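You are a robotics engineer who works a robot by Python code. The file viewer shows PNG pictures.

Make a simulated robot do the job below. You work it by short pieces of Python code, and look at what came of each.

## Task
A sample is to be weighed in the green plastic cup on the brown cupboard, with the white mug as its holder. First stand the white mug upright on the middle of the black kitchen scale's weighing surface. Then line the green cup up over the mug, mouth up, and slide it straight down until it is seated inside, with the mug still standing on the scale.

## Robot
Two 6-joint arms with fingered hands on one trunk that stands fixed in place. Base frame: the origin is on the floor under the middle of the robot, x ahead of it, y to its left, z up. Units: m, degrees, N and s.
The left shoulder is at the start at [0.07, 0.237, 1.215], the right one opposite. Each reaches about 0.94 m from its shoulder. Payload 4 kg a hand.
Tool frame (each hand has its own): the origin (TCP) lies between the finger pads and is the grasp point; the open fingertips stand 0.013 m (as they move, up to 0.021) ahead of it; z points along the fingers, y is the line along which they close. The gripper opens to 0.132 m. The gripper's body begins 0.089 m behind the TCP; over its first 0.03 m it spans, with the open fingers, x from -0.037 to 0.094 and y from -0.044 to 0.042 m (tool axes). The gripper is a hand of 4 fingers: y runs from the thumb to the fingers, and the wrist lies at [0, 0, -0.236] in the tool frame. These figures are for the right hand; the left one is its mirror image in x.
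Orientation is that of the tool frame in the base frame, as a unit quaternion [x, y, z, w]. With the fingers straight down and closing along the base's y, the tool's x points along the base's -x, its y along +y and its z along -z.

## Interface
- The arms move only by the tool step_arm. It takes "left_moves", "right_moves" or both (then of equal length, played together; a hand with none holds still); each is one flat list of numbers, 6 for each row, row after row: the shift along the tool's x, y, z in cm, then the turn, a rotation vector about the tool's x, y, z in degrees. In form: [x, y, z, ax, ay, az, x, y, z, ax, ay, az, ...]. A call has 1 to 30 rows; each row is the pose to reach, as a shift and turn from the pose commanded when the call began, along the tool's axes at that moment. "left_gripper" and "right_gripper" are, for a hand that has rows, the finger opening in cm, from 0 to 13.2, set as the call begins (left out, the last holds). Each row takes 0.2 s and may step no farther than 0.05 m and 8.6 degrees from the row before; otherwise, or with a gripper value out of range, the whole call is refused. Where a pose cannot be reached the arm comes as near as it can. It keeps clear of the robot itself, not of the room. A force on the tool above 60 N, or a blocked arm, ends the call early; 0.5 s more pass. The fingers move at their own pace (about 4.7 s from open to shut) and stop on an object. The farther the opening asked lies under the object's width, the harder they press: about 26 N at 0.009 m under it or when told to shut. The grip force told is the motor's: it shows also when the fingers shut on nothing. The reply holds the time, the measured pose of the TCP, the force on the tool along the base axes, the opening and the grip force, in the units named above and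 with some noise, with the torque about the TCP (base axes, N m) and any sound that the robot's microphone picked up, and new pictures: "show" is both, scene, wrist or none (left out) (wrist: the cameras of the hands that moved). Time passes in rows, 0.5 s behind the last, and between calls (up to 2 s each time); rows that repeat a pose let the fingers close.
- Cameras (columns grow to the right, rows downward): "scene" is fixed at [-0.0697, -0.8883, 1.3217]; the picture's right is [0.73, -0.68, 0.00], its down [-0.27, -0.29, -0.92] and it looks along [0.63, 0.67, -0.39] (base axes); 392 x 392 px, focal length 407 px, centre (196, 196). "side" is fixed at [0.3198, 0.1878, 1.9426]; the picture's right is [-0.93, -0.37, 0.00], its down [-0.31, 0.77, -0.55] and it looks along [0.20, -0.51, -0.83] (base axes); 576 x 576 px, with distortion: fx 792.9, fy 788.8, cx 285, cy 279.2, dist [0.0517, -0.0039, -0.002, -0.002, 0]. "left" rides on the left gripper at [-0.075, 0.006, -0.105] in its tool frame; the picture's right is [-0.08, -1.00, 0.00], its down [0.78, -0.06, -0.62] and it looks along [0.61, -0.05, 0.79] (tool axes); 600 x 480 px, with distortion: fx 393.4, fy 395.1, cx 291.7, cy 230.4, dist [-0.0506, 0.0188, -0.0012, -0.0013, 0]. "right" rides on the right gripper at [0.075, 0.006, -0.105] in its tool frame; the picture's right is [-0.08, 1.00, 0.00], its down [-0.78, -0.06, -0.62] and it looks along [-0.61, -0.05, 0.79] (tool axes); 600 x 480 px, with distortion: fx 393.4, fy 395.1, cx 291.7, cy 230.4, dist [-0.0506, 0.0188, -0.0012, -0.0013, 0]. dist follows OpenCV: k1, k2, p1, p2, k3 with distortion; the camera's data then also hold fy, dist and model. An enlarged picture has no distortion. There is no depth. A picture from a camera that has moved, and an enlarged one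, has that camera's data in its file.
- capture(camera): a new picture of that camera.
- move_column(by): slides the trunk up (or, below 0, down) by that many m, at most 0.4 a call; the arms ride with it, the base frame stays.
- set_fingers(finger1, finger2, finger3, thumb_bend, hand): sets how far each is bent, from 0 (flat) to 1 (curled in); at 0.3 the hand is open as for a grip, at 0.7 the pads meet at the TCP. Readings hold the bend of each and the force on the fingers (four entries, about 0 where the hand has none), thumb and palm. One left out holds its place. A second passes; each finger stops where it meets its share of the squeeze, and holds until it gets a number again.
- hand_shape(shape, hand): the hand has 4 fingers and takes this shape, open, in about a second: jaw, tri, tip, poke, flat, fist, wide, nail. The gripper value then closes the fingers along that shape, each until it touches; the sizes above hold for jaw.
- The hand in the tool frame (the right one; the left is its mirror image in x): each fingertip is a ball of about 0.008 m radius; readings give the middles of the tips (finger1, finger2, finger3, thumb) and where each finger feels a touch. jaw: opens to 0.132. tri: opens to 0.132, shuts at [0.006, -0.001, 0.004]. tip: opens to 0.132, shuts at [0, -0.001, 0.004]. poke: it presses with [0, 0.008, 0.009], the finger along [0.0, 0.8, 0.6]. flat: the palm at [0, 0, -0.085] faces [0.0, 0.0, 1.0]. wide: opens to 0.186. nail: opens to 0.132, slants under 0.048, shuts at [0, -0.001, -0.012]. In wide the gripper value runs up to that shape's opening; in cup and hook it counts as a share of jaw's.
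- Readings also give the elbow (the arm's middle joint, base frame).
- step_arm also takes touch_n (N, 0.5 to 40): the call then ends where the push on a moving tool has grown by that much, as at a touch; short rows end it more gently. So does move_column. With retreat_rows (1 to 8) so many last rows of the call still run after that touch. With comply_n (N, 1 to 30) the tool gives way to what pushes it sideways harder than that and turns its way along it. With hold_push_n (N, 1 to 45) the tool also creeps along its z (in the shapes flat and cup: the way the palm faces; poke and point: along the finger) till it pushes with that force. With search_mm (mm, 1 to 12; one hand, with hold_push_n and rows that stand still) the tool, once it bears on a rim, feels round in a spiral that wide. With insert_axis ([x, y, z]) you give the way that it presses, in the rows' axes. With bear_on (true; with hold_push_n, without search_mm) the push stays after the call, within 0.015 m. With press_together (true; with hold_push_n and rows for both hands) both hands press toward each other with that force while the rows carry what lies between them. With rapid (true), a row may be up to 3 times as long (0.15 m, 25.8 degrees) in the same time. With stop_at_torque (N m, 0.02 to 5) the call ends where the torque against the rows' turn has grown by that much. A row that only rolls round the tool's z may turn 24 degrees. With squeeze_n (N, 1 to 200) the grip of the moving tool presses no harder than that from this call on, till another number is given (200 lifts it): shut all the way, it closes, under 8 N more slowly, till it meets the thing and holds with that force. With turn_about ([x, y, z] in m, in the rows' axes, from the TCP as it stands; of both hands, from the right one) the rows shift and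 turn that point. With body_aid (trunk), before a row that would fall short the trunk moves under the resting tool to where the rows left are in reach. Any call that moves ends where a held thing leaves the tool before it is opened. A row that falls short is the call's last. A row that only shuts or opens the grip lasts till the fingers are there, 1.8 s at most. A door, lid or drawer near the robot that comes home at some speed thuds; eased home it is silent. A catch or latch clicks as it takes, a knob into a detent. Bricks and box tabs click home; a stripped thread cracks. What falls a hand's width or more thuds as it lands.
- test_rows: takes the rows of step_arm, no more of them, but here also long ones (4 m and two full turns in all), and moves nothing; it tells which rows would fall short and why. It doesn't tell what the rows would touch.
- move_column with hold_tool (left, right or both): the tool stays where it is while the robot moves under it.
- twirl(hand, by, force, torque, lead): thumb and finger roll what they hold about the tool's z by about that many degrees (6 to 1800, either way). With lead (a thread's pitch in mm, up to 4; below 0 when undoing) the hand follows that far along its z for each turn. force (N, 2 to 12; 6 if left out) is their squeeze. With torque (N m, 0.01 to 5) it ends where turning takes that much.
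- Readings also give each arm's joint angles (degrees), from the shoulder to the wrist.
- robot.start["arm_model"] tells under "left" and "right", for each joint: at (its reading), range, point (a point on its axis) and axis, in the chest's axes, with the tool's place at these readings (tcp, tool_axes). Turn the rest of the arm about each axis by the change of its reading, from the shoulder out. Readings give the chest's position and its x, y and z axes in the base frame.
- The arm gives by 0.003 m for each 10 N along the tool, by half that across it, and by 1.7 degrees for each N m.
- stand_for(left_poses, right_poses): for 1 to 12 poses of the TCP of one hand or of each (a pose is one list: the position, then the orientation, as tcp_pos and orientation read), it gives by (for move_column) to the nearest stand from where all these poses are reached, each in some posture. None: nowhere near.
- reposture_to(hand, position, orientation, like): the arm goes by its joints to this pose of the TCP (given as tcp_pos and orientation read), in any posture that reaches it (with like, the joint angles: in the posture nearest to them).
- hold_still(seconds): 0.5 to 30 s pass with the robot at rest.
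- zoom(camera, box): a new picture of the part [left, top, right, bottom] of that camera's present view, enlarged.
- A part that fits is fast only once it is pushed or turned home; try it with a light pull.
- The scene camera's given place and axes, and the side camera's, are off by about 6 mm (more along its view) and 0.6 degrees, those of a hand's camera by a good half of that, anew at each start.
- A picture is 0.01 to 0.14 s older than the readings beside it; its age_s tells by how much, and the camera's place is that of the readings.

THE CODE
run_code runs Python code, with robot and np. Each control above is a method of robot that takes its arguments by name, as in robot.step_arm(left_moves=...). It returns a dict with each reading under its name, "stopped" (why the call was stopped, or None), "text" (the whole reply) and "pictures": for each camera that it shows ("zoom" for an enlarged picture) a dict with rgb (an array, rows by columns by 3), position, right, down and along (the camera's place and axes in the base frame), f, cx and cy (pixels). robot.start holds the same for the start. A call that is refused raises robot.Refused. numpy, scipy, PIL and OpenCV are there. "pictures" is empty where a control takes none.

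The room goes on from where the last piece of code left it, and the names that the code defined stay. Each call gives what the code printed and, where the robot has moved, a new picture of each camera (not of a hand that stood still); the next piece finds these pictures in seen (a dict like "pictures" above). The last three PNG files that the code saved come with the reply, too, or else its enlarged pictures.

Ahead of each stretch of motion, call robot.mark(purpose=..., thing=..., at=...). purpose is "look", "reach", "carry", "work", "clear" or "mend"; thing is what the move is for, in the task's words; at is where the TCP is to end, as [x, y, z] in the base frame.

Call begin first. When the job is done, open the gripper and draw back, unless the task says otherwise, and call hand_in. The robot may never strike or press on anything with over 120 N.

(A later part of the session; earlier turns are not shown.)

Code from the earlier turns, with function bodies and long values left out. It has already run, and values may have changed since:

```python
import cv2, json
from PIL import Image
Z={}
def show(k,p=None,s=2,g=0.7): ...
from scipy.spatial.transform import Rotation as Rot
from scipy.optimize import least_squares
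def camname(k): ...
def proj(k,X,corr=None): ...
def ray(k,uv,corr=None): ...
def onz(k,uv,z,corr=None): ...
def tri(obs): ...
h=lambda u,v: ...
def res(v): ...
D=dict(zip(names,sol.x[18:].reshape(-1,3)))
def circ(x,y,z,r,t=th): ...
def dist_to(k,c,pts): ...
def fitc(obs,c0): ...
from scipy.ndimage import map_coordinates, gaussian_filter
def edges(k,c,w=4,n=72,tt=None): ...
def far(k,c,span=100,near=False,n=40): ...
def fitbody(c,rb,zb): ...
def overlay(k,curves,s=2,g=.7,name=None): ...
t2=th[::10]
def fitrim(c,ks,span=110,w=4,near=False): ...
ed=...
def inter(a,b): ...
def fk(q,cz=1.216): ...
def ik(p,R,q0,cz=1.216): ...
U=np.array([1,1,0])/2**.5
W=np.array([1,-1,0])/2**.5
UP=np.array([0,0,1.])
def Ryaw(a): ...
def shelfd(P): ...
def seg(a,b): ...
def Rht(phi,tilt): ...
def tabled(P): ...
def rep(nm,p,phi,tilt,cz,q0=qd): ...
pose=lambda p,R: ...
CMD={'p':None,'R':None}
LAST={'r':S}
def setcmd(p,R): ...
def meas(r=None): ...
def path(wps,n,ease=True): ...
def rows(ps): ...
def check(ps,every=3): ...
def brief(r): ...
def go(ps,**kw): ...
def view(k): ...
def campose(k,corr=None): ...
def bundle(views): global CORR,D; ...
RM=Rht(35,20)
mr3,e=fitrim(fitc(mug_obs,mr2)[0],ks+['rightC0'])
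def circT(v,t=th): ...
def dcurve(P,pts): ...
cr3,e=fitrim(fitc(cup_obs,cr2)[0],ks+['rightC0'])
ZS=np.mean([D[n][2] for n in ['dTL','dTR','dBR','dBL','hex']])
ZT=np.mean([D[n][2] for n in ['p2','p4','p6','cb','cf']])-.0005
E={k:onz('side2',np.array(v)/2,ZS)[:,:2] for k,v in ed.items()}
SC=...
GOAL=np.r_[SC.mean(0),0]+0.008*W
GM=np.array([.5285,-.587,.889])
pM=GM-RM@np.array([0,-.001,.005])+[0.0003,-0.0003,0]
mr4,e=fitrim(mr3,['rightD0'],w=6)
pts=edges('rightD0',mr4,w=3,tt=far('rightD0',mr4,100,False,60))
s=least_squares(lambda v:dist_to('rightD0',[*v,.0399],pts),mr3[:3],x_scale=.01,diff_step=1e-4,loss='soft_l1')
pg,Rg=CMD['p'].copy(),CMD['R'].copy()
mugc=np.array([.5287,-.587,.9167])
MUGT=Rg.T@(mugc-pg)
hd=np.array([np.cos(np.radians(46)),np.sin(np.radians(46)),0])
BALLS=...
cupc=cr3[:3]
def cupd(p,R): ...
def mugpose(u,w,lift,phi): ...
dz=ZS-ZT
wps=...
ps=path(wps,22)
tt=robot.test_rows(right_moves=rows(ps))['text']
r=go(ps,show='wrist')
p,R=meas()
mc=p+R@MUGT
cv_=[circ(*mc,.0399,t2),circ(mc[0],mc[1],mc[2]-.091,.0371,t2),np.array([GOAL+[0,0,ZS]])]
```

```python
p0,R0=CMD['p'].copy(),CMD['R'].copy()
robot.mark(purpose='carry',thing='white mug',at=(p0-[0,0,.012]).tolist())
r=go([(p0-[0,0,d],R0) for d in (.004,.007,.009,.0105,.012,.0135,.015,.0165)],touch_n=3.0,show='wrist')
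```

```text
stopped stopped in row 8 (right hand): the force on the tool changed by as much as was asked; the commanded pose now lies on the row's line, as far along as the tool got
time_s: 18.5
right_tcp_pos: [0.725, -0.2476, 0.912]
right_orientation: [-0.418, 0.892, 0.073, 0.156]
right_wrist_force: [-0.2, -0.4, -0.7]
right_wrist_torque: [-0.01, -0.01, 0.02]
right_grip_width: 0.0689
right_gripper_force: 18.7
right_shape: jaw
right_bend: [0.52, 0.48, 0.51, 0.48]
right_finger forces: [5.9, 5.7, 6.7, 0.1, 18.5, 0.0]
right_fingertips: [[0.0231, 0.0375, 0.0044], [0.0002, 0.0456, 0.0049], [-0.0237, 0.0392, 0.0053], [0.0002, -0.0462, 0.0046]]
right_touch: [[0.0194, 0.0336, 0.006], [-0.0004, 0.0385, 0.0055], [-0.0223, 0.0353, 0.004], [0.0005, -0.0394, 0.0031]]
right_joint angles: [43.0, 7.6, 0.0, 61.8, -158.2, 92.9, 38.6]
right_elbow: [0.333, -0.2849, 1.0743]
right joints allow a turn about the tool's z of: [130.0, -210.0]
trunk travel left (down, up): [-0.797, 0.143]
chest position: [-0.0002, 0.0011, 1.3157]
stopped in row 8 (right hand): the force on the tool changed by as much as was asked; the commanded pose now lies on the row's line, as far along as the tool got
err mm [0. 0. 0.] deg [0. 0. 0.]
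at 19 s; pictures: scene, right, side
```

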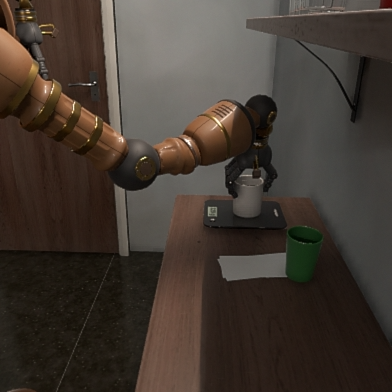

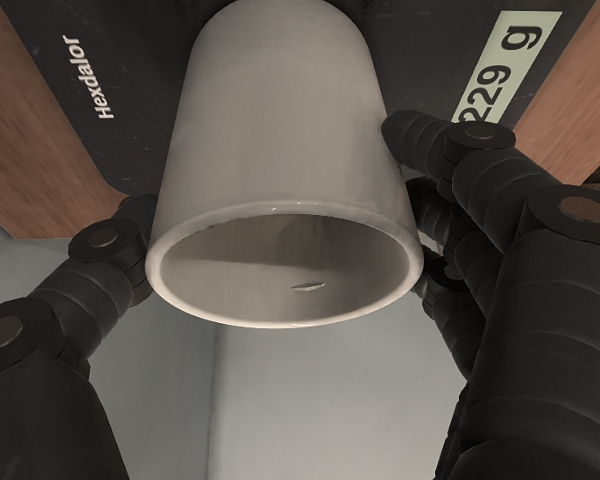

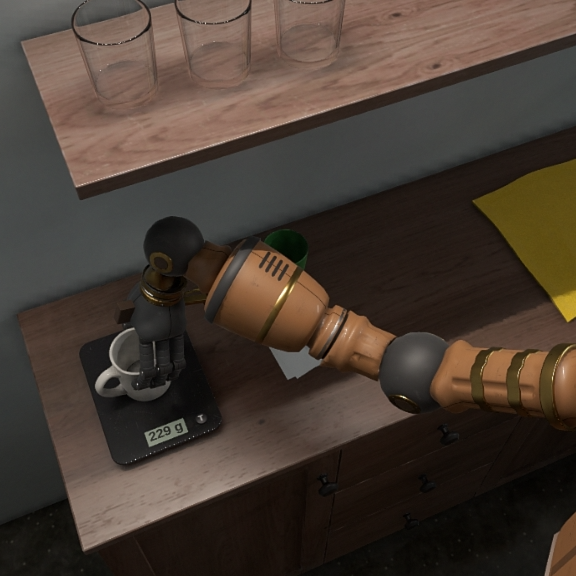

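```python
p0,R0=CMD['p'].copy(),Rht(50,20);setcmd(p0,R0)
robot.mark(purpose='clear',thing='white mug',at=(p0-.05*U+.055*UP).tolist())
r=go([(p0,R0)],right_gripper=9.2)
r=robot.hand_shape(shape='tip',hand='right');brief(r)
```

```text
stopped None
time_s: 19.9
right_tcp_pos: [0.7232, -0.2462, 0.911]
right_orientation: [-0.418, 0.892, 0.074, 0.156]
right_wrist_force: [0.5, -0.6, 0.5]
right_mean force: [0.1, -0.25, 0.28]
right_wrist_torque: [0.01, -0.01, 0.01]
right_grip_width: 0.0904
right_gripper_force: 0.2
right_shape: jaw
right_bend: [0.42, 0.42, 0.42, 0.43]
right_finger forces: [0.1, 0.0, 0.1, 0.0, 0.0, 0.0]
right_fingertips: [[0.0227, 0.0534, 0.0054], [-0.0004, 0.0537, 0.0049], [-0.0237, 0.0548, 0.0051], [-0.0002, -0.0539, 0.0038]]
right_joint angles: [42.9, 7.5, 0.0, 61.9, -158.2, 92.9, 38.6]
right_elbow: [0.333, -0.2849, 1.0743]
right joints allow a turn about the tool's z of: [130.0, -210.0]
trunk travel left (down, up): [-0.797, 0.143]
chest position: [-0.0001, 0.0011, 1.3157]
err mm [-1.8  1.4 -1. ] deg [-0.031   0.1454  0.2327]
stopped None
time_s: 20.8
right_tcp_pos: [0.7231, -0.2464, 0.9112]
right_orientation: [-0.418, 0.892, 0.074, 0.156]
right_wrist_force: [0.2, 0.4, 0.4]
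right_wrist_torque: [-0.03, -0.01, 0.02]
right_grip_width: 0.1313
right_gripper_force: 0.0
right_shape: tip
right_bend: [0.05, 0.3, 0.05, 0.31]
right_finger forces: [0.1, 0.0, 0.0, 0.0, 0.0, 0.0]
right_fingertips: [[0.0237, 0.099, -0.0086], [0.0003, 0.0738, 0.0046], [-0.0237, 0.0987, -0.0096], [0.0004, -0.0737, 0.0042]]
right_joint angles: [42.9, 7.6, 0.0, 61.9, -158.2, 92.9, 38.6]
right_elbow: [0.333, -0.2849, 1.0743]
trunk travel left (down, up): [-0.797, 0.143]
chest position: [-0.0002, 0.0011, 1.3157]
at 21 s; pictures: scene, right, side
```

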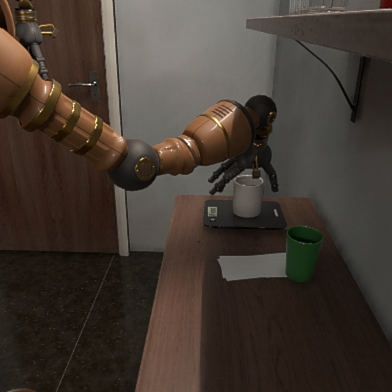

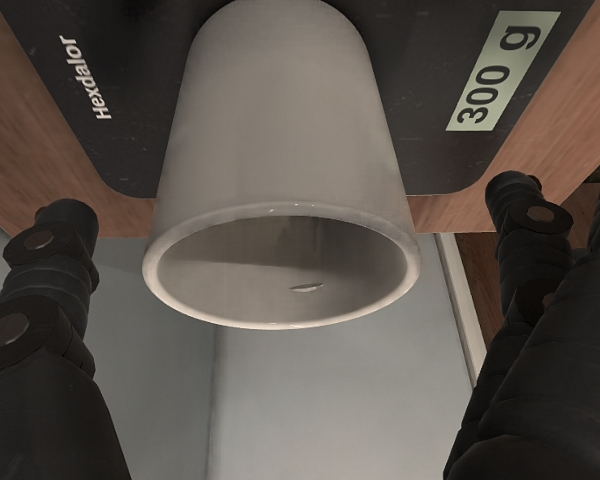

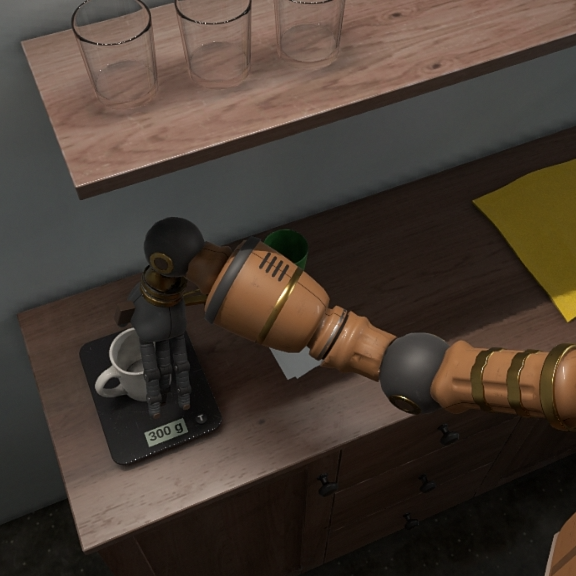

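```python
setcmd(np.array([.72315,-.2463,.9111])-[.0003,.0003,-.0008],Rht(50,20))
Z['rightF0']=seen['right']
Z['scene5']=robot.zoom(camera='scene',box=[268,218,340,290])['pictures']['zoom']
from scipy.spatial import ConvexHull
tc=np.linspace(0,2*np.pi,120,endpoint=False)
def cone(v,f1=.001,f0=.002):
    # v: rim-top centre(3), tilt(2), r_top, r_base, H
    pts=[]
    for a in np.radians([0,30,60,90]):
        pts.append(circ(0,0,-f1+f1*np.sin(a),v[5]-f1+f1*np.cos(a),tc)); pts.append(circ(0,0,-v[7]+f0-f0*np.sin(a),v[6]-f0+f0*np.cos(a),tc))
    return v[:3]+np.concatenate(pts)@Rot.from_rotvec([v[3],v[4],0]).as_matrix().T
def hull(k,v,**kw):
    P=proj(k,cone(v,**kw));H=ConvexHull(P);return P[H.vertices],H.equations
def sil(k,v,w=6,n=120,green=True,**kw):
    P,_=hull(k,v,**kw);P=np.r_[P,P[:1]];L=np.r_[0,np.cumsum(np.linalg.norm(np.diff(P,axis=0),axis=1))]
    f=lambda s:np.c_[np.interp(s%L[-1],L,P[:,0]),np.interp(s%L[-1],L,P[:,1])]
    s0=np.linspace(0,L[-1],n,endpoint=False);Q=f(s0);T=f(s0+2)-f(s0-2);T/=np.linalg.norm(T,axis=1,keepdims=True);N=np.c_[T[:,1],-T[:,0]]
    im=gaussian_filter(Z[k]['rgb'].astype(float),(0.8,0.8,0));Hh,Ww=im.shape[:2];s=np.arange(-w-3,w+3.01,.25);out=[]
    for p,nn in zip(Q,N):
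        q=p+s[:,None]*nn
        if q.min()<1 or q[:,0].max()>Ww-2 or q[:,1].max()>Hh-2: continue
        c=np.stack([map_coordinates(im[...,ch],[q[:,1],q[:,0]],order=1) for ch in range(3)],1)
        gr=(c[:,1]-.5*(c[:,0]+c[:,2]))/(c.mean(1)+8)
        if green and not(gr[:4].mean()>.2 and gr[-4:].mean()<.1): continue
        g=np.linalg.norm(c[4:]-c[:-4],axis=1);i=np.argmax(g)
        if g[i]>3 and 8<i<len(g)-9: out.append(q[i+2])
    return np.array(out).reshape(-1,2)
def fitcone(v,kk,free=range(8),ws=(8,5,3),green=True,**kw):
    v=np.array(v,float);free=list(free)
    for w in ws:
        O={k:sil(k,v,w,green=green,**kw) for k in kk}
        def f(x):
            u=v.copy();u[free]=x;o=[]
            for k in kk:
                if len(O[k]): _,Eq=hull(k,u,**kw);o.append((O[k]@Eq[:,:2].T+Eq[:,2]).max(1))
            return np.concatenate(o)
        s=least_squares(f,v[free],x_scale=np.array([.001,.001,.001,.01,.01,.001,.001,.001])[free],loss='soft_l1');v[free]=s.x
    print({k:len(O[k]) for k in kk},'med',np.median(abs(s.fun)))
    return v
CV=fitcone([.5994,-.5062,.924,.02,-.01,.0367,.0295,.1005],['scene5','side1','right1','rightB0','rightC2','rightD0'])
print(CV,np.degrees(CV[3:5]))
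for k in ['scene5','side1','rightB0']: overlay(k,[hull(k,CV)[0][::2]])
```

```text
{'scene5': 107, 'side1': 112, 'right1': 114, 'rightB0': 77, 'rightC2': 62, 'rightD0': 55} med 0.633458972116216
[ 0.5998 -0.507   0.9235  0.0424 -0.0003  0.0369  0.0287  0.0995] [ 2.432  -0.0149]
Traceback (most recent call last):
  File "code24", line 43, in <module>
    for k in ['scene5','side1','rightB0']: overlay(k,[hull(k,CV)[0][::2]])
                                           ~~~~~~~^^^^^^^^^^^^^^^^^^^^^^^^
  File "code5", line 51, in overlay
    for q in proj(k,cv): cv2.circle(a,(int(round((q[0]+.5)*s-.5)),int(round((q[1]+.5)*s-.5))),1,(255,0,0),-1)
             ~~~~^^^^^^
  File "code4", line 17, in proj
    Xc=(np.atleast_2d(X)-t)@R
        ~~~~~~~~~~~~~~~~^~
ValueError: operands could not be broadcast together with shapes (65,2) (3,)
at 21 s; pictures: 057_zoom.png
```

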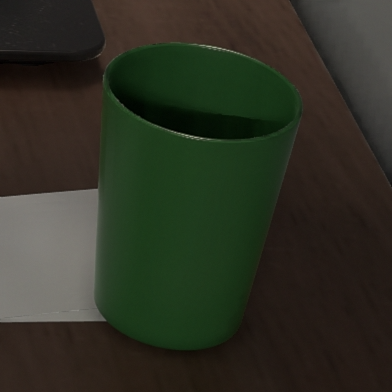

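```python
def overlay2(k,vs,s=2,g=.7,**kw):
    im=Image.fromarray(Z[k]['rgb']); im=im.resize((im.width*s,im.height*s),Image.LANCZOS)
    a=np.ascontiguousarray((255*(np.array(im)/255.)**g).astype(np.uint8))
    for v in vs:
        P=hull(k,v,**kw)[0];P=np.r_[P,P[:1]];L=np.r_[0,np.cumsum(np.linalg.norm(np.diff(P,axis=0),axis=1))];ss=np.arange(0,L[-1],7)
        for q in np.c_[np.interp(ss,L,P[:,0]),np.interp(ss,L,P[:,1])]: cv2.circle(a,(int(round((q[0]+.5)*s-.5)),int(round((q[1]+.5)*s-.5))),1,(255,0,0),-1)
    Image.fromarray(a).save(k+'.png')
MV0=fitcone([.5286,-.5869,.918,0,0,.0397,.039,.095],['scene1','side1','right1','rightC1'],green=False,f1=.002,f0=.003,ws=(4,3,2));print(MV0,np.degrees(MV0[3:5]))
for kk in (['scene5','side1','right1'],['side1','right1','rightC2','rightB0']):
    v=fitcone(CV,kk);print(kk,v,np.degrees(v[3:5]))
for k in ['scene5','side1','rightB0']: overlay2(k,[CV])
```

```text
{'scene1': 73, 'side1': 111, 'right1': 119, 'rightC1': 76} med 0.3073732542150651
[ 0.5287 -0.5871  0.9179  0.0016  0.0001  0.0399  0.0381  0.0936] [0.0926 0.0033]
{'scene5': 117, 'side1': 116, 'right1': 111} med 0.7775648704060494
['scene5', 'side1', 'right1'] [ 0.5992 -0.5064  0.9235  0.0385 -0.0068  0.0369  0.0286  0.0994] [ 2.2042 -0.3904]
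{'side1': 112, 'right1': 113, 'rightC2': 61, 'rightB0': 78} med 0.3091861883474252
['side1', 'right1', 'rightC2', 'rightB0'] [ 0.5997 -0.5069  0.9235  0.0342 -0.0084  0.0369  0.0289  0.1001] [ 1.959  -0.4838]
at 21 s; pictures: scene5.png, side1.png, rightB0.png
```

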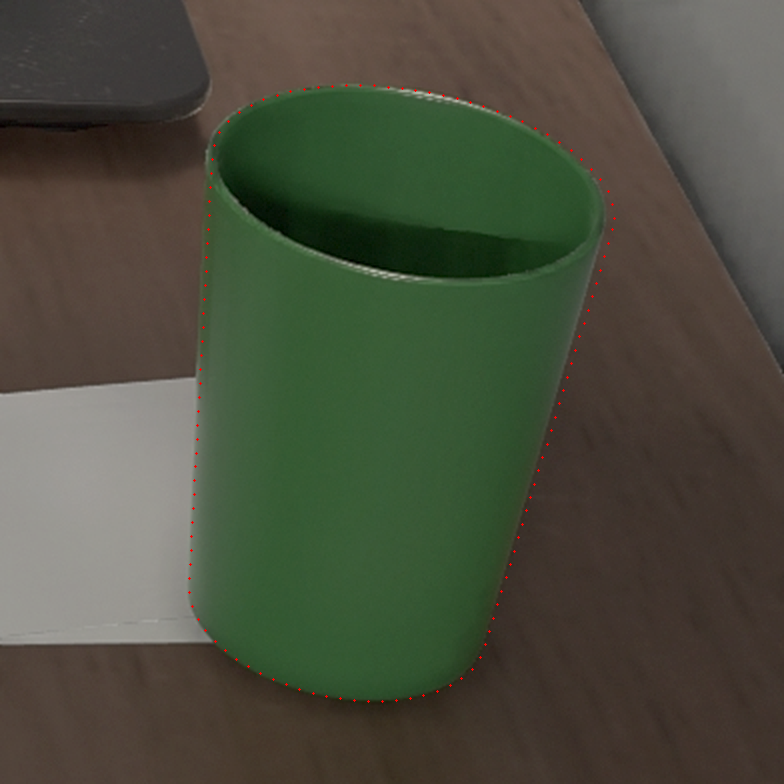

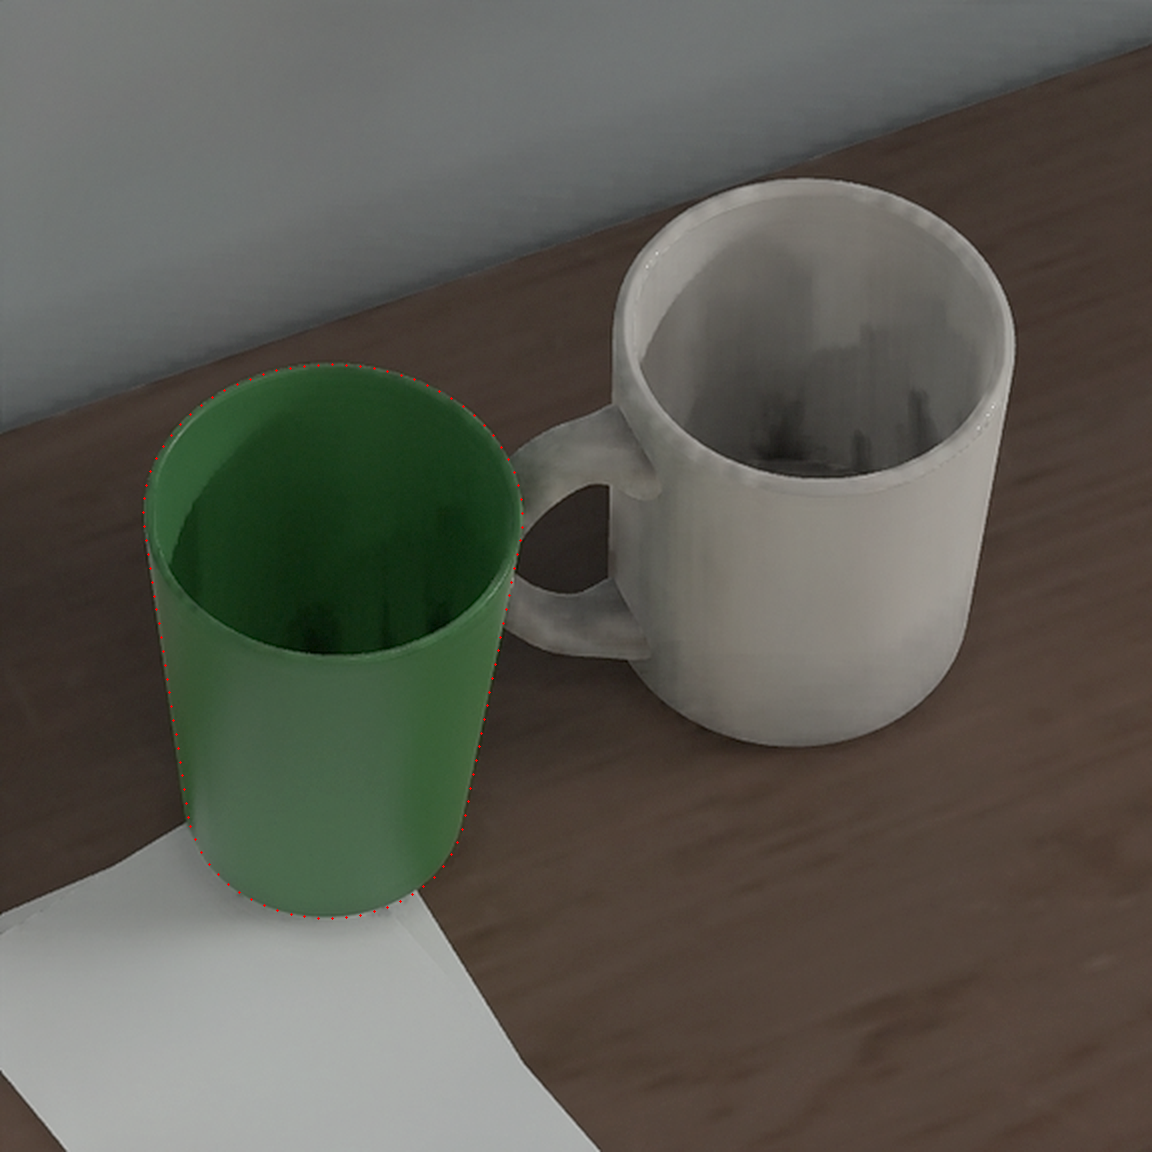

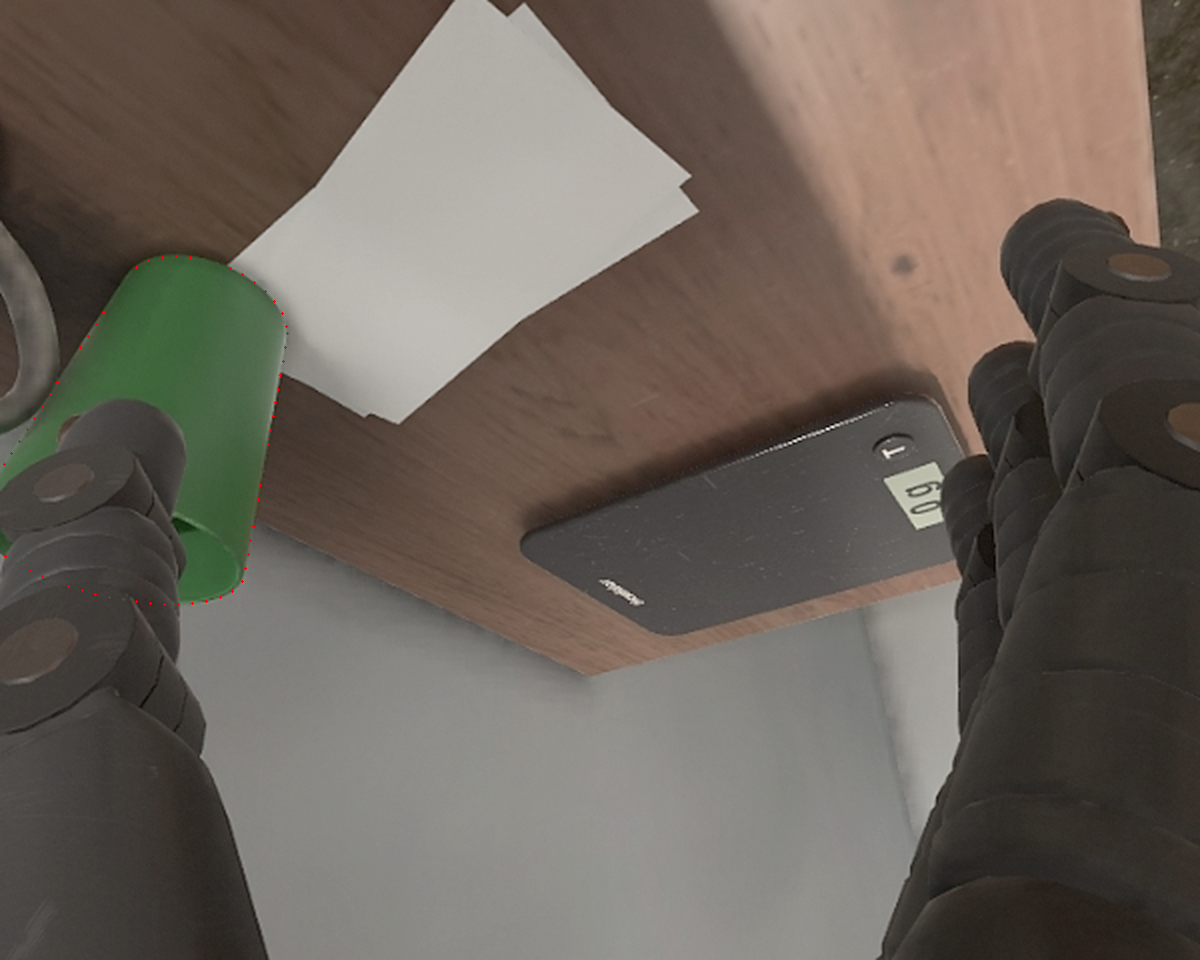

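```python
CV=np.array([.5996,-.5068,.9235,np.radians(2.0),np.radians(-.45),.0369,.0289,.1000])
TL=Rot.from_rotvec([CV[3],CV[4],0]).as_matrix()
RC=TL@Rht(20,48);PIN=np.array([0,-.0003,.0045]);DEP=.0055
pC=CV[:3]-DEP*TL[:,2]-RC@PIN
MV=fitcone(np.r_[.7262,-.2466,MV0[2]+dz,0,0,MV0[5:]],['rightF0'],free=[0,1,2],green=False,f1=.002,f0=.003);print('mug on scale',MV,GOAL)
p0=CMD['p']
wps=[(p0-.035*U+.048*UP,Rht(48,23)),(np.array([.655,-.37,.985]),Rht(33,35)),(np.array([.606,-.475,.973]),TL@Rht(22,46)),(pC+[-.003,-.001,.027],RC)]
ps=path(wps,15)
def cyl(x,c,r,top): return np.hypot(max(np.linalg.norm(x[:2]-c[:2])-r,0),max(x[2]-top,0))
for i,(p,R) in enumerate(ps):
    o=max(.049,.066-.014*.2*(i+1.5))+.008
    HB=[([0,-o,.005],.008),([0,o,.005],.008),([.024,.099,-.009],.008),([.08,0,-.105],.025),([0,0,-.11],.04)]
    print(i,np.round([cyl(p+R@b,MV,.04,MV[2])-rr for b,rr in HB],3),np.round([cyl(p+R@b,CV,.037,.925)-rr for b,rr in HB],3))
check(ps,2)
```

```text
{'rightF0': 101} med 0.2638707908951119
mug on scale [ 0.7271 -0.2456  0.9349  0.      0.      0.0399  0.0381  0.0936] [ 0.7255 -0.2467  0.    ]
0 [0.018 0.026 0.06  0.072 0.049] [0.231 0.267 0.258 0.132 0.193]
1 [0.015 0.025 0.064 0.086 0.062] [0.224 0.26  0.254 0.132 0.192]
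2 [0.017 0.027 0.07  0.104 0.079] [0.213 0.251 0.247 0.131 0.19 ]
3 [0.029 0.034 0.078 0.123 0.095] [0.199 0.238 0.239 0.126 0.183]
4 [0.048 0.043 0.087 0.144 0.112] [0.177 0.22  0.225 0.116 0.169]
5 [0.078 0.057 0.097 0.17  0.134] [0.148 0.196 0.207 0.104 0.152]
6 [0.113 0.076 0.108 0.198 0.158] [0.117 0.17  0.185 0.093 0.134]
7 [0.145 0.097 0.122 0.223 0.183] [0.088 0.144 0.163 0.083 0.119]
8 [0.177 0.12  0.139 0.249 0.207] [0.063 0.118 0.141 0.075 0.106]
9 [0.207 0.143 0.157 0.273 0.232] [0.046 0.094 0.12  0.071 0.097]
10 [0.233 0.164 0.174 0.294 0.253] [0.039 0.074 0.102 0.072 0.09 ]
11 [0.254 0.182 0.188 0.311 0.27 ] [0.034 0.057 0.087 0.076 0.086]
12 [0.269 0.194 0.199 0.324 0.281] [0.026 0.042 0.075 0.078 0.079]
13 [0.28  0.203 0.206 0.332 0.288] [0.02  0.029 0.065 0.079 0.072]
14 [0.286 0.209 0.211 0.337 0.293] [0.018 0.022 0.06  0.081 0.069]
0 [ 0.719 -0.249  0.92 ] [  42.    8.    0.   64. -158.   94.   39.] e0.000 shelf 0.160 table 0.254 step 0.009 0.3
2 [ 0.706 -0.261  0.949] [  40.   11.    0.   72. -154.   98.   42.] e0.000 shelf 0.134 table 0.247 step 0.019 1.2
4 [ 0.686 -0.293  0.97 ] [  36.   17.    0.   81. -146.   99.   48.] e0.000 shelf 0.118 table 0.235 step 0.024 3.5
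6 [ 0.663 -0.351  0.984] [  27.   29.    0.   90. -133.   90.   58.] e0.000 shelf 0.119 table 0.229 step 0.033 6.2
8 [ 0.637 -0.408  0.983] [  16.   42.    0.   94. -120.   73.   65.] e0.000 shelf 0.137 table 0.249 step 0.032 5.0
10 [ 0.613 -0.459  0.976] [   5.   55.    0.   95. -107.   55.   67.] e0.000 shelf 0.161 table 0.292 step 0.026 3.5
12 [ 0.599 -0.492  0.963] [ -2.  61.   0.  93. -98.  45.  64.] e0.000 shelf 0.177 table 0.297 step 0.018 1.3
14 [ 0.593 -0.509  0.948] [ -5.  61.   0.  91. -95.  41.  60.] e0.000 shelf 0.189 table 0.280 step 0.009 0.4
every row is in reach
right fingertips at the last pose, as now bent (base frame): [[0.54, -0.424, 0.939], [0.572, -0.439, 0.947], [0.568, -0.415, 0.975], [0.622, -0.578, 0.943]]
at 21 s; pictures: scene, side
```

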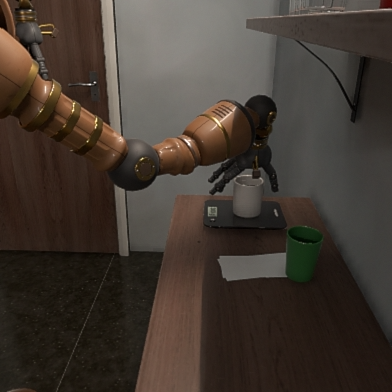

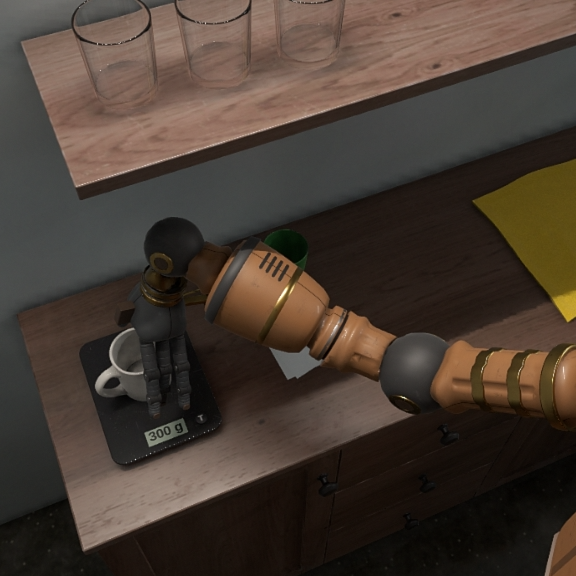

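```python
wps=[(p0-.035*U-.002*W+.048*UP,Rht(48,23)),(np.array([.655,-.37,.985]),Rht(33,35)),(np.array([.606,-.475,.973]),TL@Rht(22,46)),(pC+[-.001,-.0005,.027],RC),(pC,RC)]
ps=path(wps,18)
tt=robot.test_rows(right_moves=rows(ps))['text'];print(tt);assert tt.startswith('every row')
robot.mark(purpose='reach',thing='green plastic cup',at=pC.tolist())
r=go(ps,right_gripper=10.0,show='wrist')
Z['rightG0']=r['pictures']['right']
Z['side6']=robot.zoom(camera='side',box=[225,195,365,335])['pictures']['zoom']
p,R=meas();tips=p+np.array(r['right_fingertips'])@R.T;print('tips in cup frame',(tips-CV[:3])@TL)
print(2*proj('side6',tips),2*proj('rightG0',tips))
overlay2('rightG0',[CV]);overlay2('side6',[CV])
```

```text
every row is in reach
right fingertips at the last pose, as now bent (base frame): [[0.543, -0.423, 0.912], [0.576, -0.438, 0.92], [0.571, -0.414, 0.948], [0.625, -0.577, 0.916]]
stopped None
time_s: 24.9
right_tcp_pos: [0.5981, -0.5091, 0.9222]
right_orientation: [-0.152, 0.897, 0.084, 0.407]
right_wrist_force: [-0.1, 0.1, 0.0]
right_wrist_torque: [-0.01, -0.01, 0.0]
right_grip_width: 0.0992
right_gripper_force: 0.1
right_shape: tip
right_bend: [0.01, 0.4, 0.05, 0.4]
right_finger forces: [0.0, 0.0, 0.0, 0.1, 0.0, 0.0]
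right_fingertips: [[0.0231, 0.1021, -0.0121], [0.0001, 0.0581, 0.0047], [-0.023, 0.0985, -0.0077], [0.0002, -0.0586, 0.0043]]
right_joint angles: [-2.5, 56.8, 0.0, 87.7, -97.1, 42.6, 56.5]
right_elbow: [0.093, -0.5354, 1.1165]
right joints allow a turn about the tool's z of: [110.0, -230.0]
trunk travel left (down, up): [-0.797, 0.143]
chest position: [0.0011, -0.0002, 1.314]
err mm [ 1.7253 -1.526   1.2429] deg [-0.1783 -0.0384 -0.0754]
tips in cup frame [[-0.0593  0.0853 -0.0106]
 [-0.0181  0.0534 -0.0046]
 [-0.026   0.0936  0.0207]
 [ 0.0213 -0.0564 -0.004 ]]
[[620.8527 891.2482]
 [480.042  675.9092]
 [440.8265 773.6247]
 [501.27   201.2084]] [[1355.2164  284.2966]
 [ 933.359   387.3175]
 [1170.9768  527.7105]
 [ 233.5186  434.8128]]
at 25 s; pictures: scene, right, side, rightG0.png, side6.png
```

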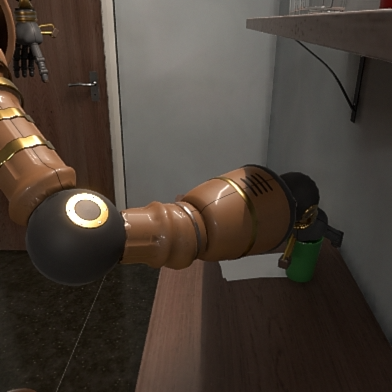

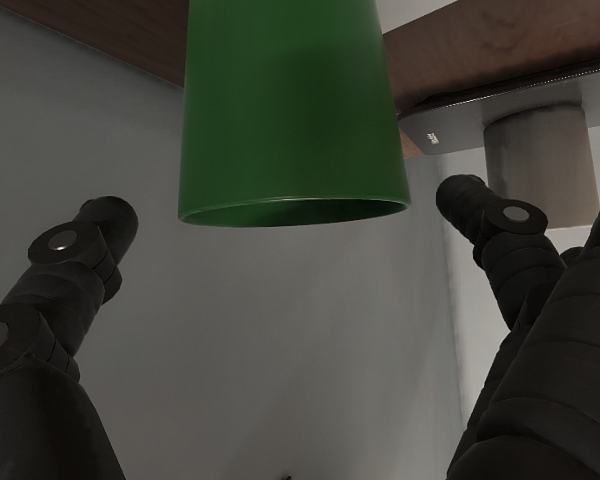

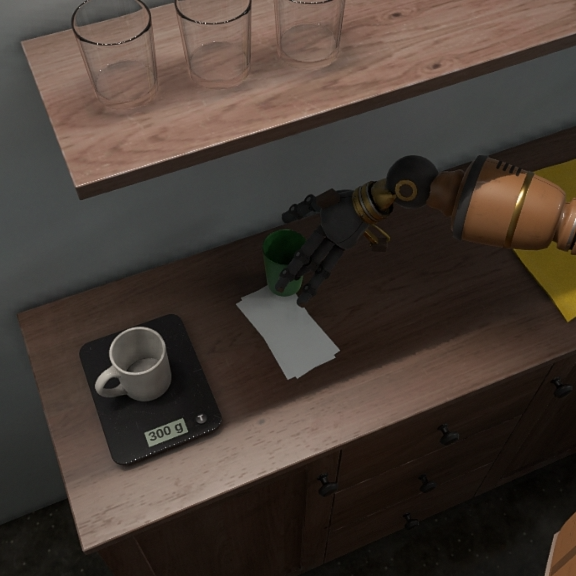

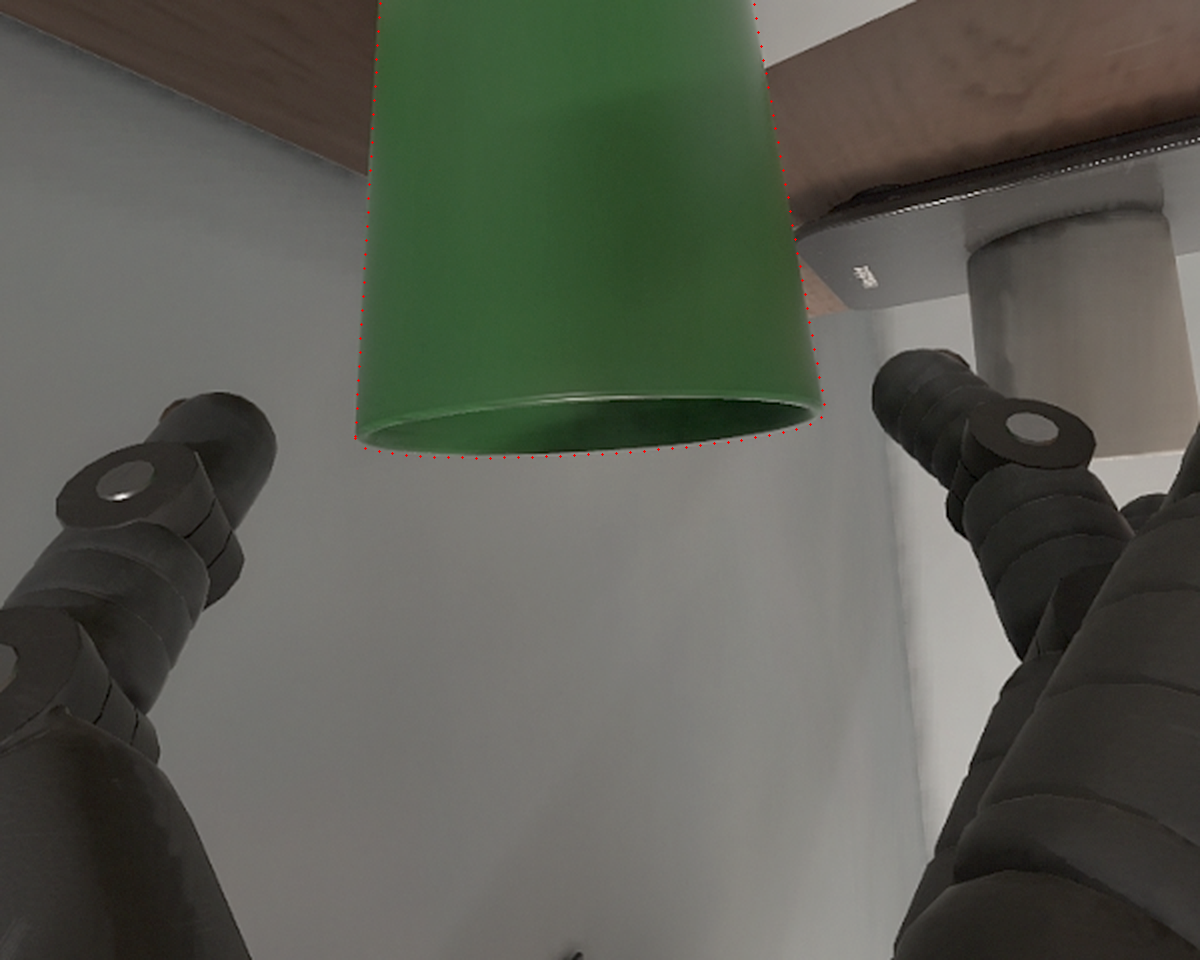

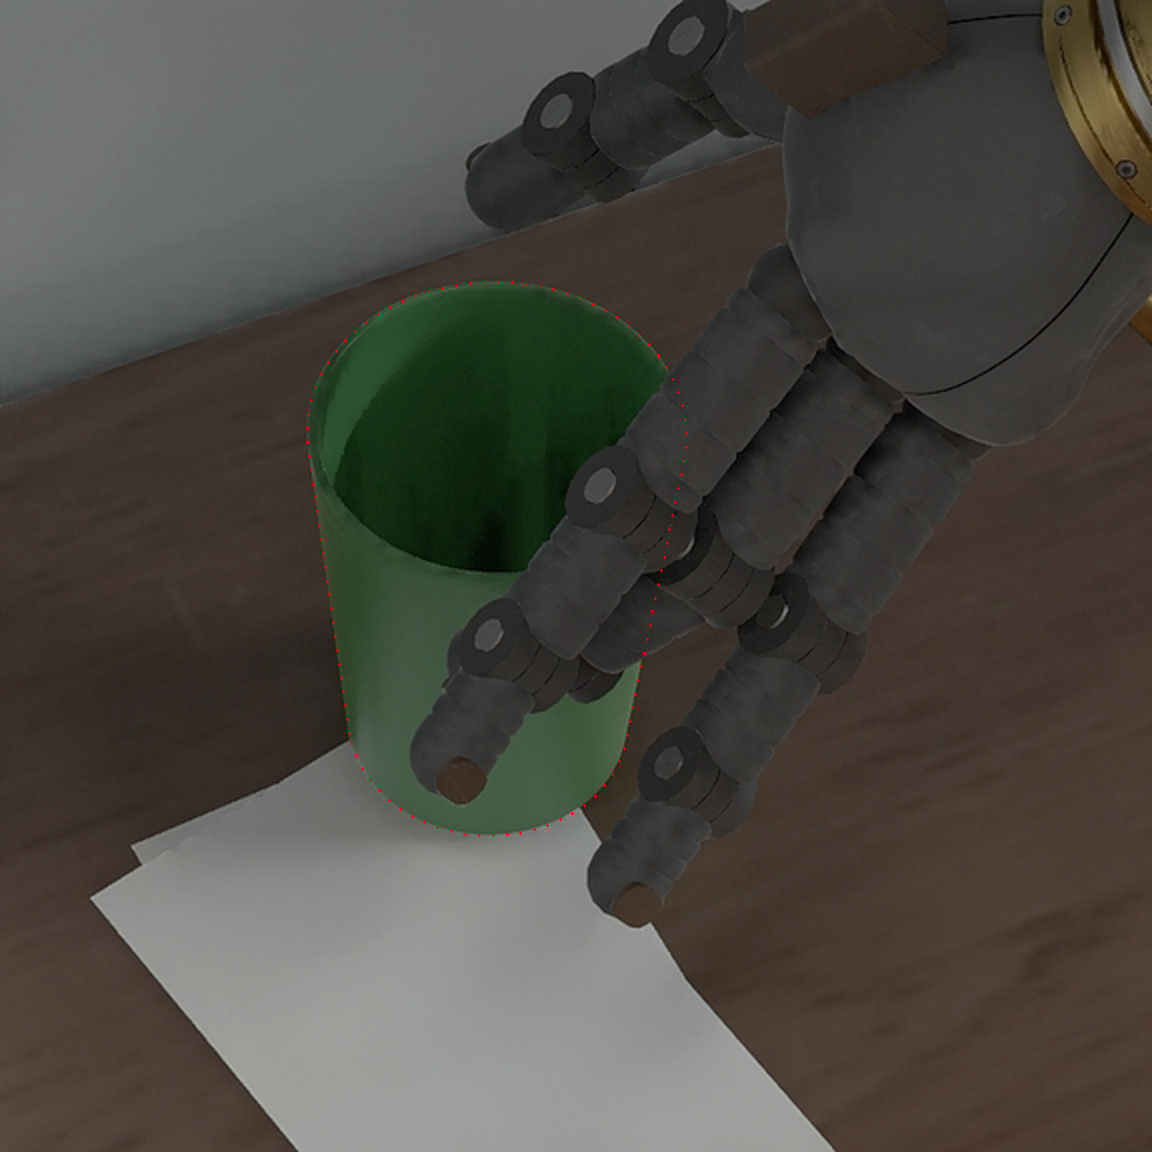

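```python
Z['side7']=robot.zoom(camera='side',box=[80,305,200,425])['pictures']['zoom']
MVs=fitcone(MV,['side7'],free=[0,1],green=False,f1=.002,f0=.003);print('mug by side cam',MVs)
pC2=pC+0.0027*RC[:,1]-0.0038*UP-0.0003*np.array([.94,.34,0])
robot.mark(purpose='reach',thing='green plastic cup',at=pC2.tolist())
r=go([(pC2,RC)]*7,right_gripper=0,squeeze_n=8,show='wrist')
Z['rightH0']=r['pictures']['right']
Z['side8']=robot.zoom(camera='side',box=[225,195,365,335])['pictures']['zoom']
overlay2('side7',[MVs],f1=.002,f0=.003);overlay2('rightH0',[CV]);overlay2('side8',[CV])
```

```text
{'side7': 113} med 0.2882457703139494
mug by side cam [ 0.7264 -0.2484  0.9349  0.      0.      0.0399  0.0381  0.0936]
stopped None
time_s: 27.4
right_tcp_pos: [0.5955, -0.5084, 0.9176]
right_orientation: [-0.152, 0.898, 0.083, 0.405]
right_wrist_force: [0.6, 0.6, 1.3]
right_mean force: [-0.1, 0.19, 0.25]
right_wrist_torque: [-0.02, -0.01, 0.03]
right_grip_width: 0.0663
right_gripper_force: 7.8
right_shape: tip
right_bend: [0.13, 0.52, 0.14, 0.48]
right_finger forces: [0.1, 8.1, 0.0, 0.0, 7.8, 0.0]
right_fingertips: [[0.0224, 0.0901, -0.0018], [-0.0001, 0.0376, 0.0054], [-0.0229, 0.0899, -0.0021], [-0.0005, -0.0459, 0.004]]
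right_touch: [-, [-0.0004, 0.0323, 0.0049], -, [0.0002, -0.0387, 0.0011]]
right_joint angles: [-3.1, 56.6, 0.0, 87.9, -97.2, 42.1, 56.4]
right_elbow: [0.09, -0.5369, 1.1158]
right joints allow a turn about the tool's z of: [110.0, -220.0]
trunk travel left (down, up): [-0.797, 0.143]
chest position: [0.0012, -0.0001, 1.314]
err mm [ 0.3311 -3.2597  0.3616] deg [-0.3256  0.1962 -0.1198]
at 27 s; pictures: scene, right, side, side7.png, rightH0.png, side8.png
```

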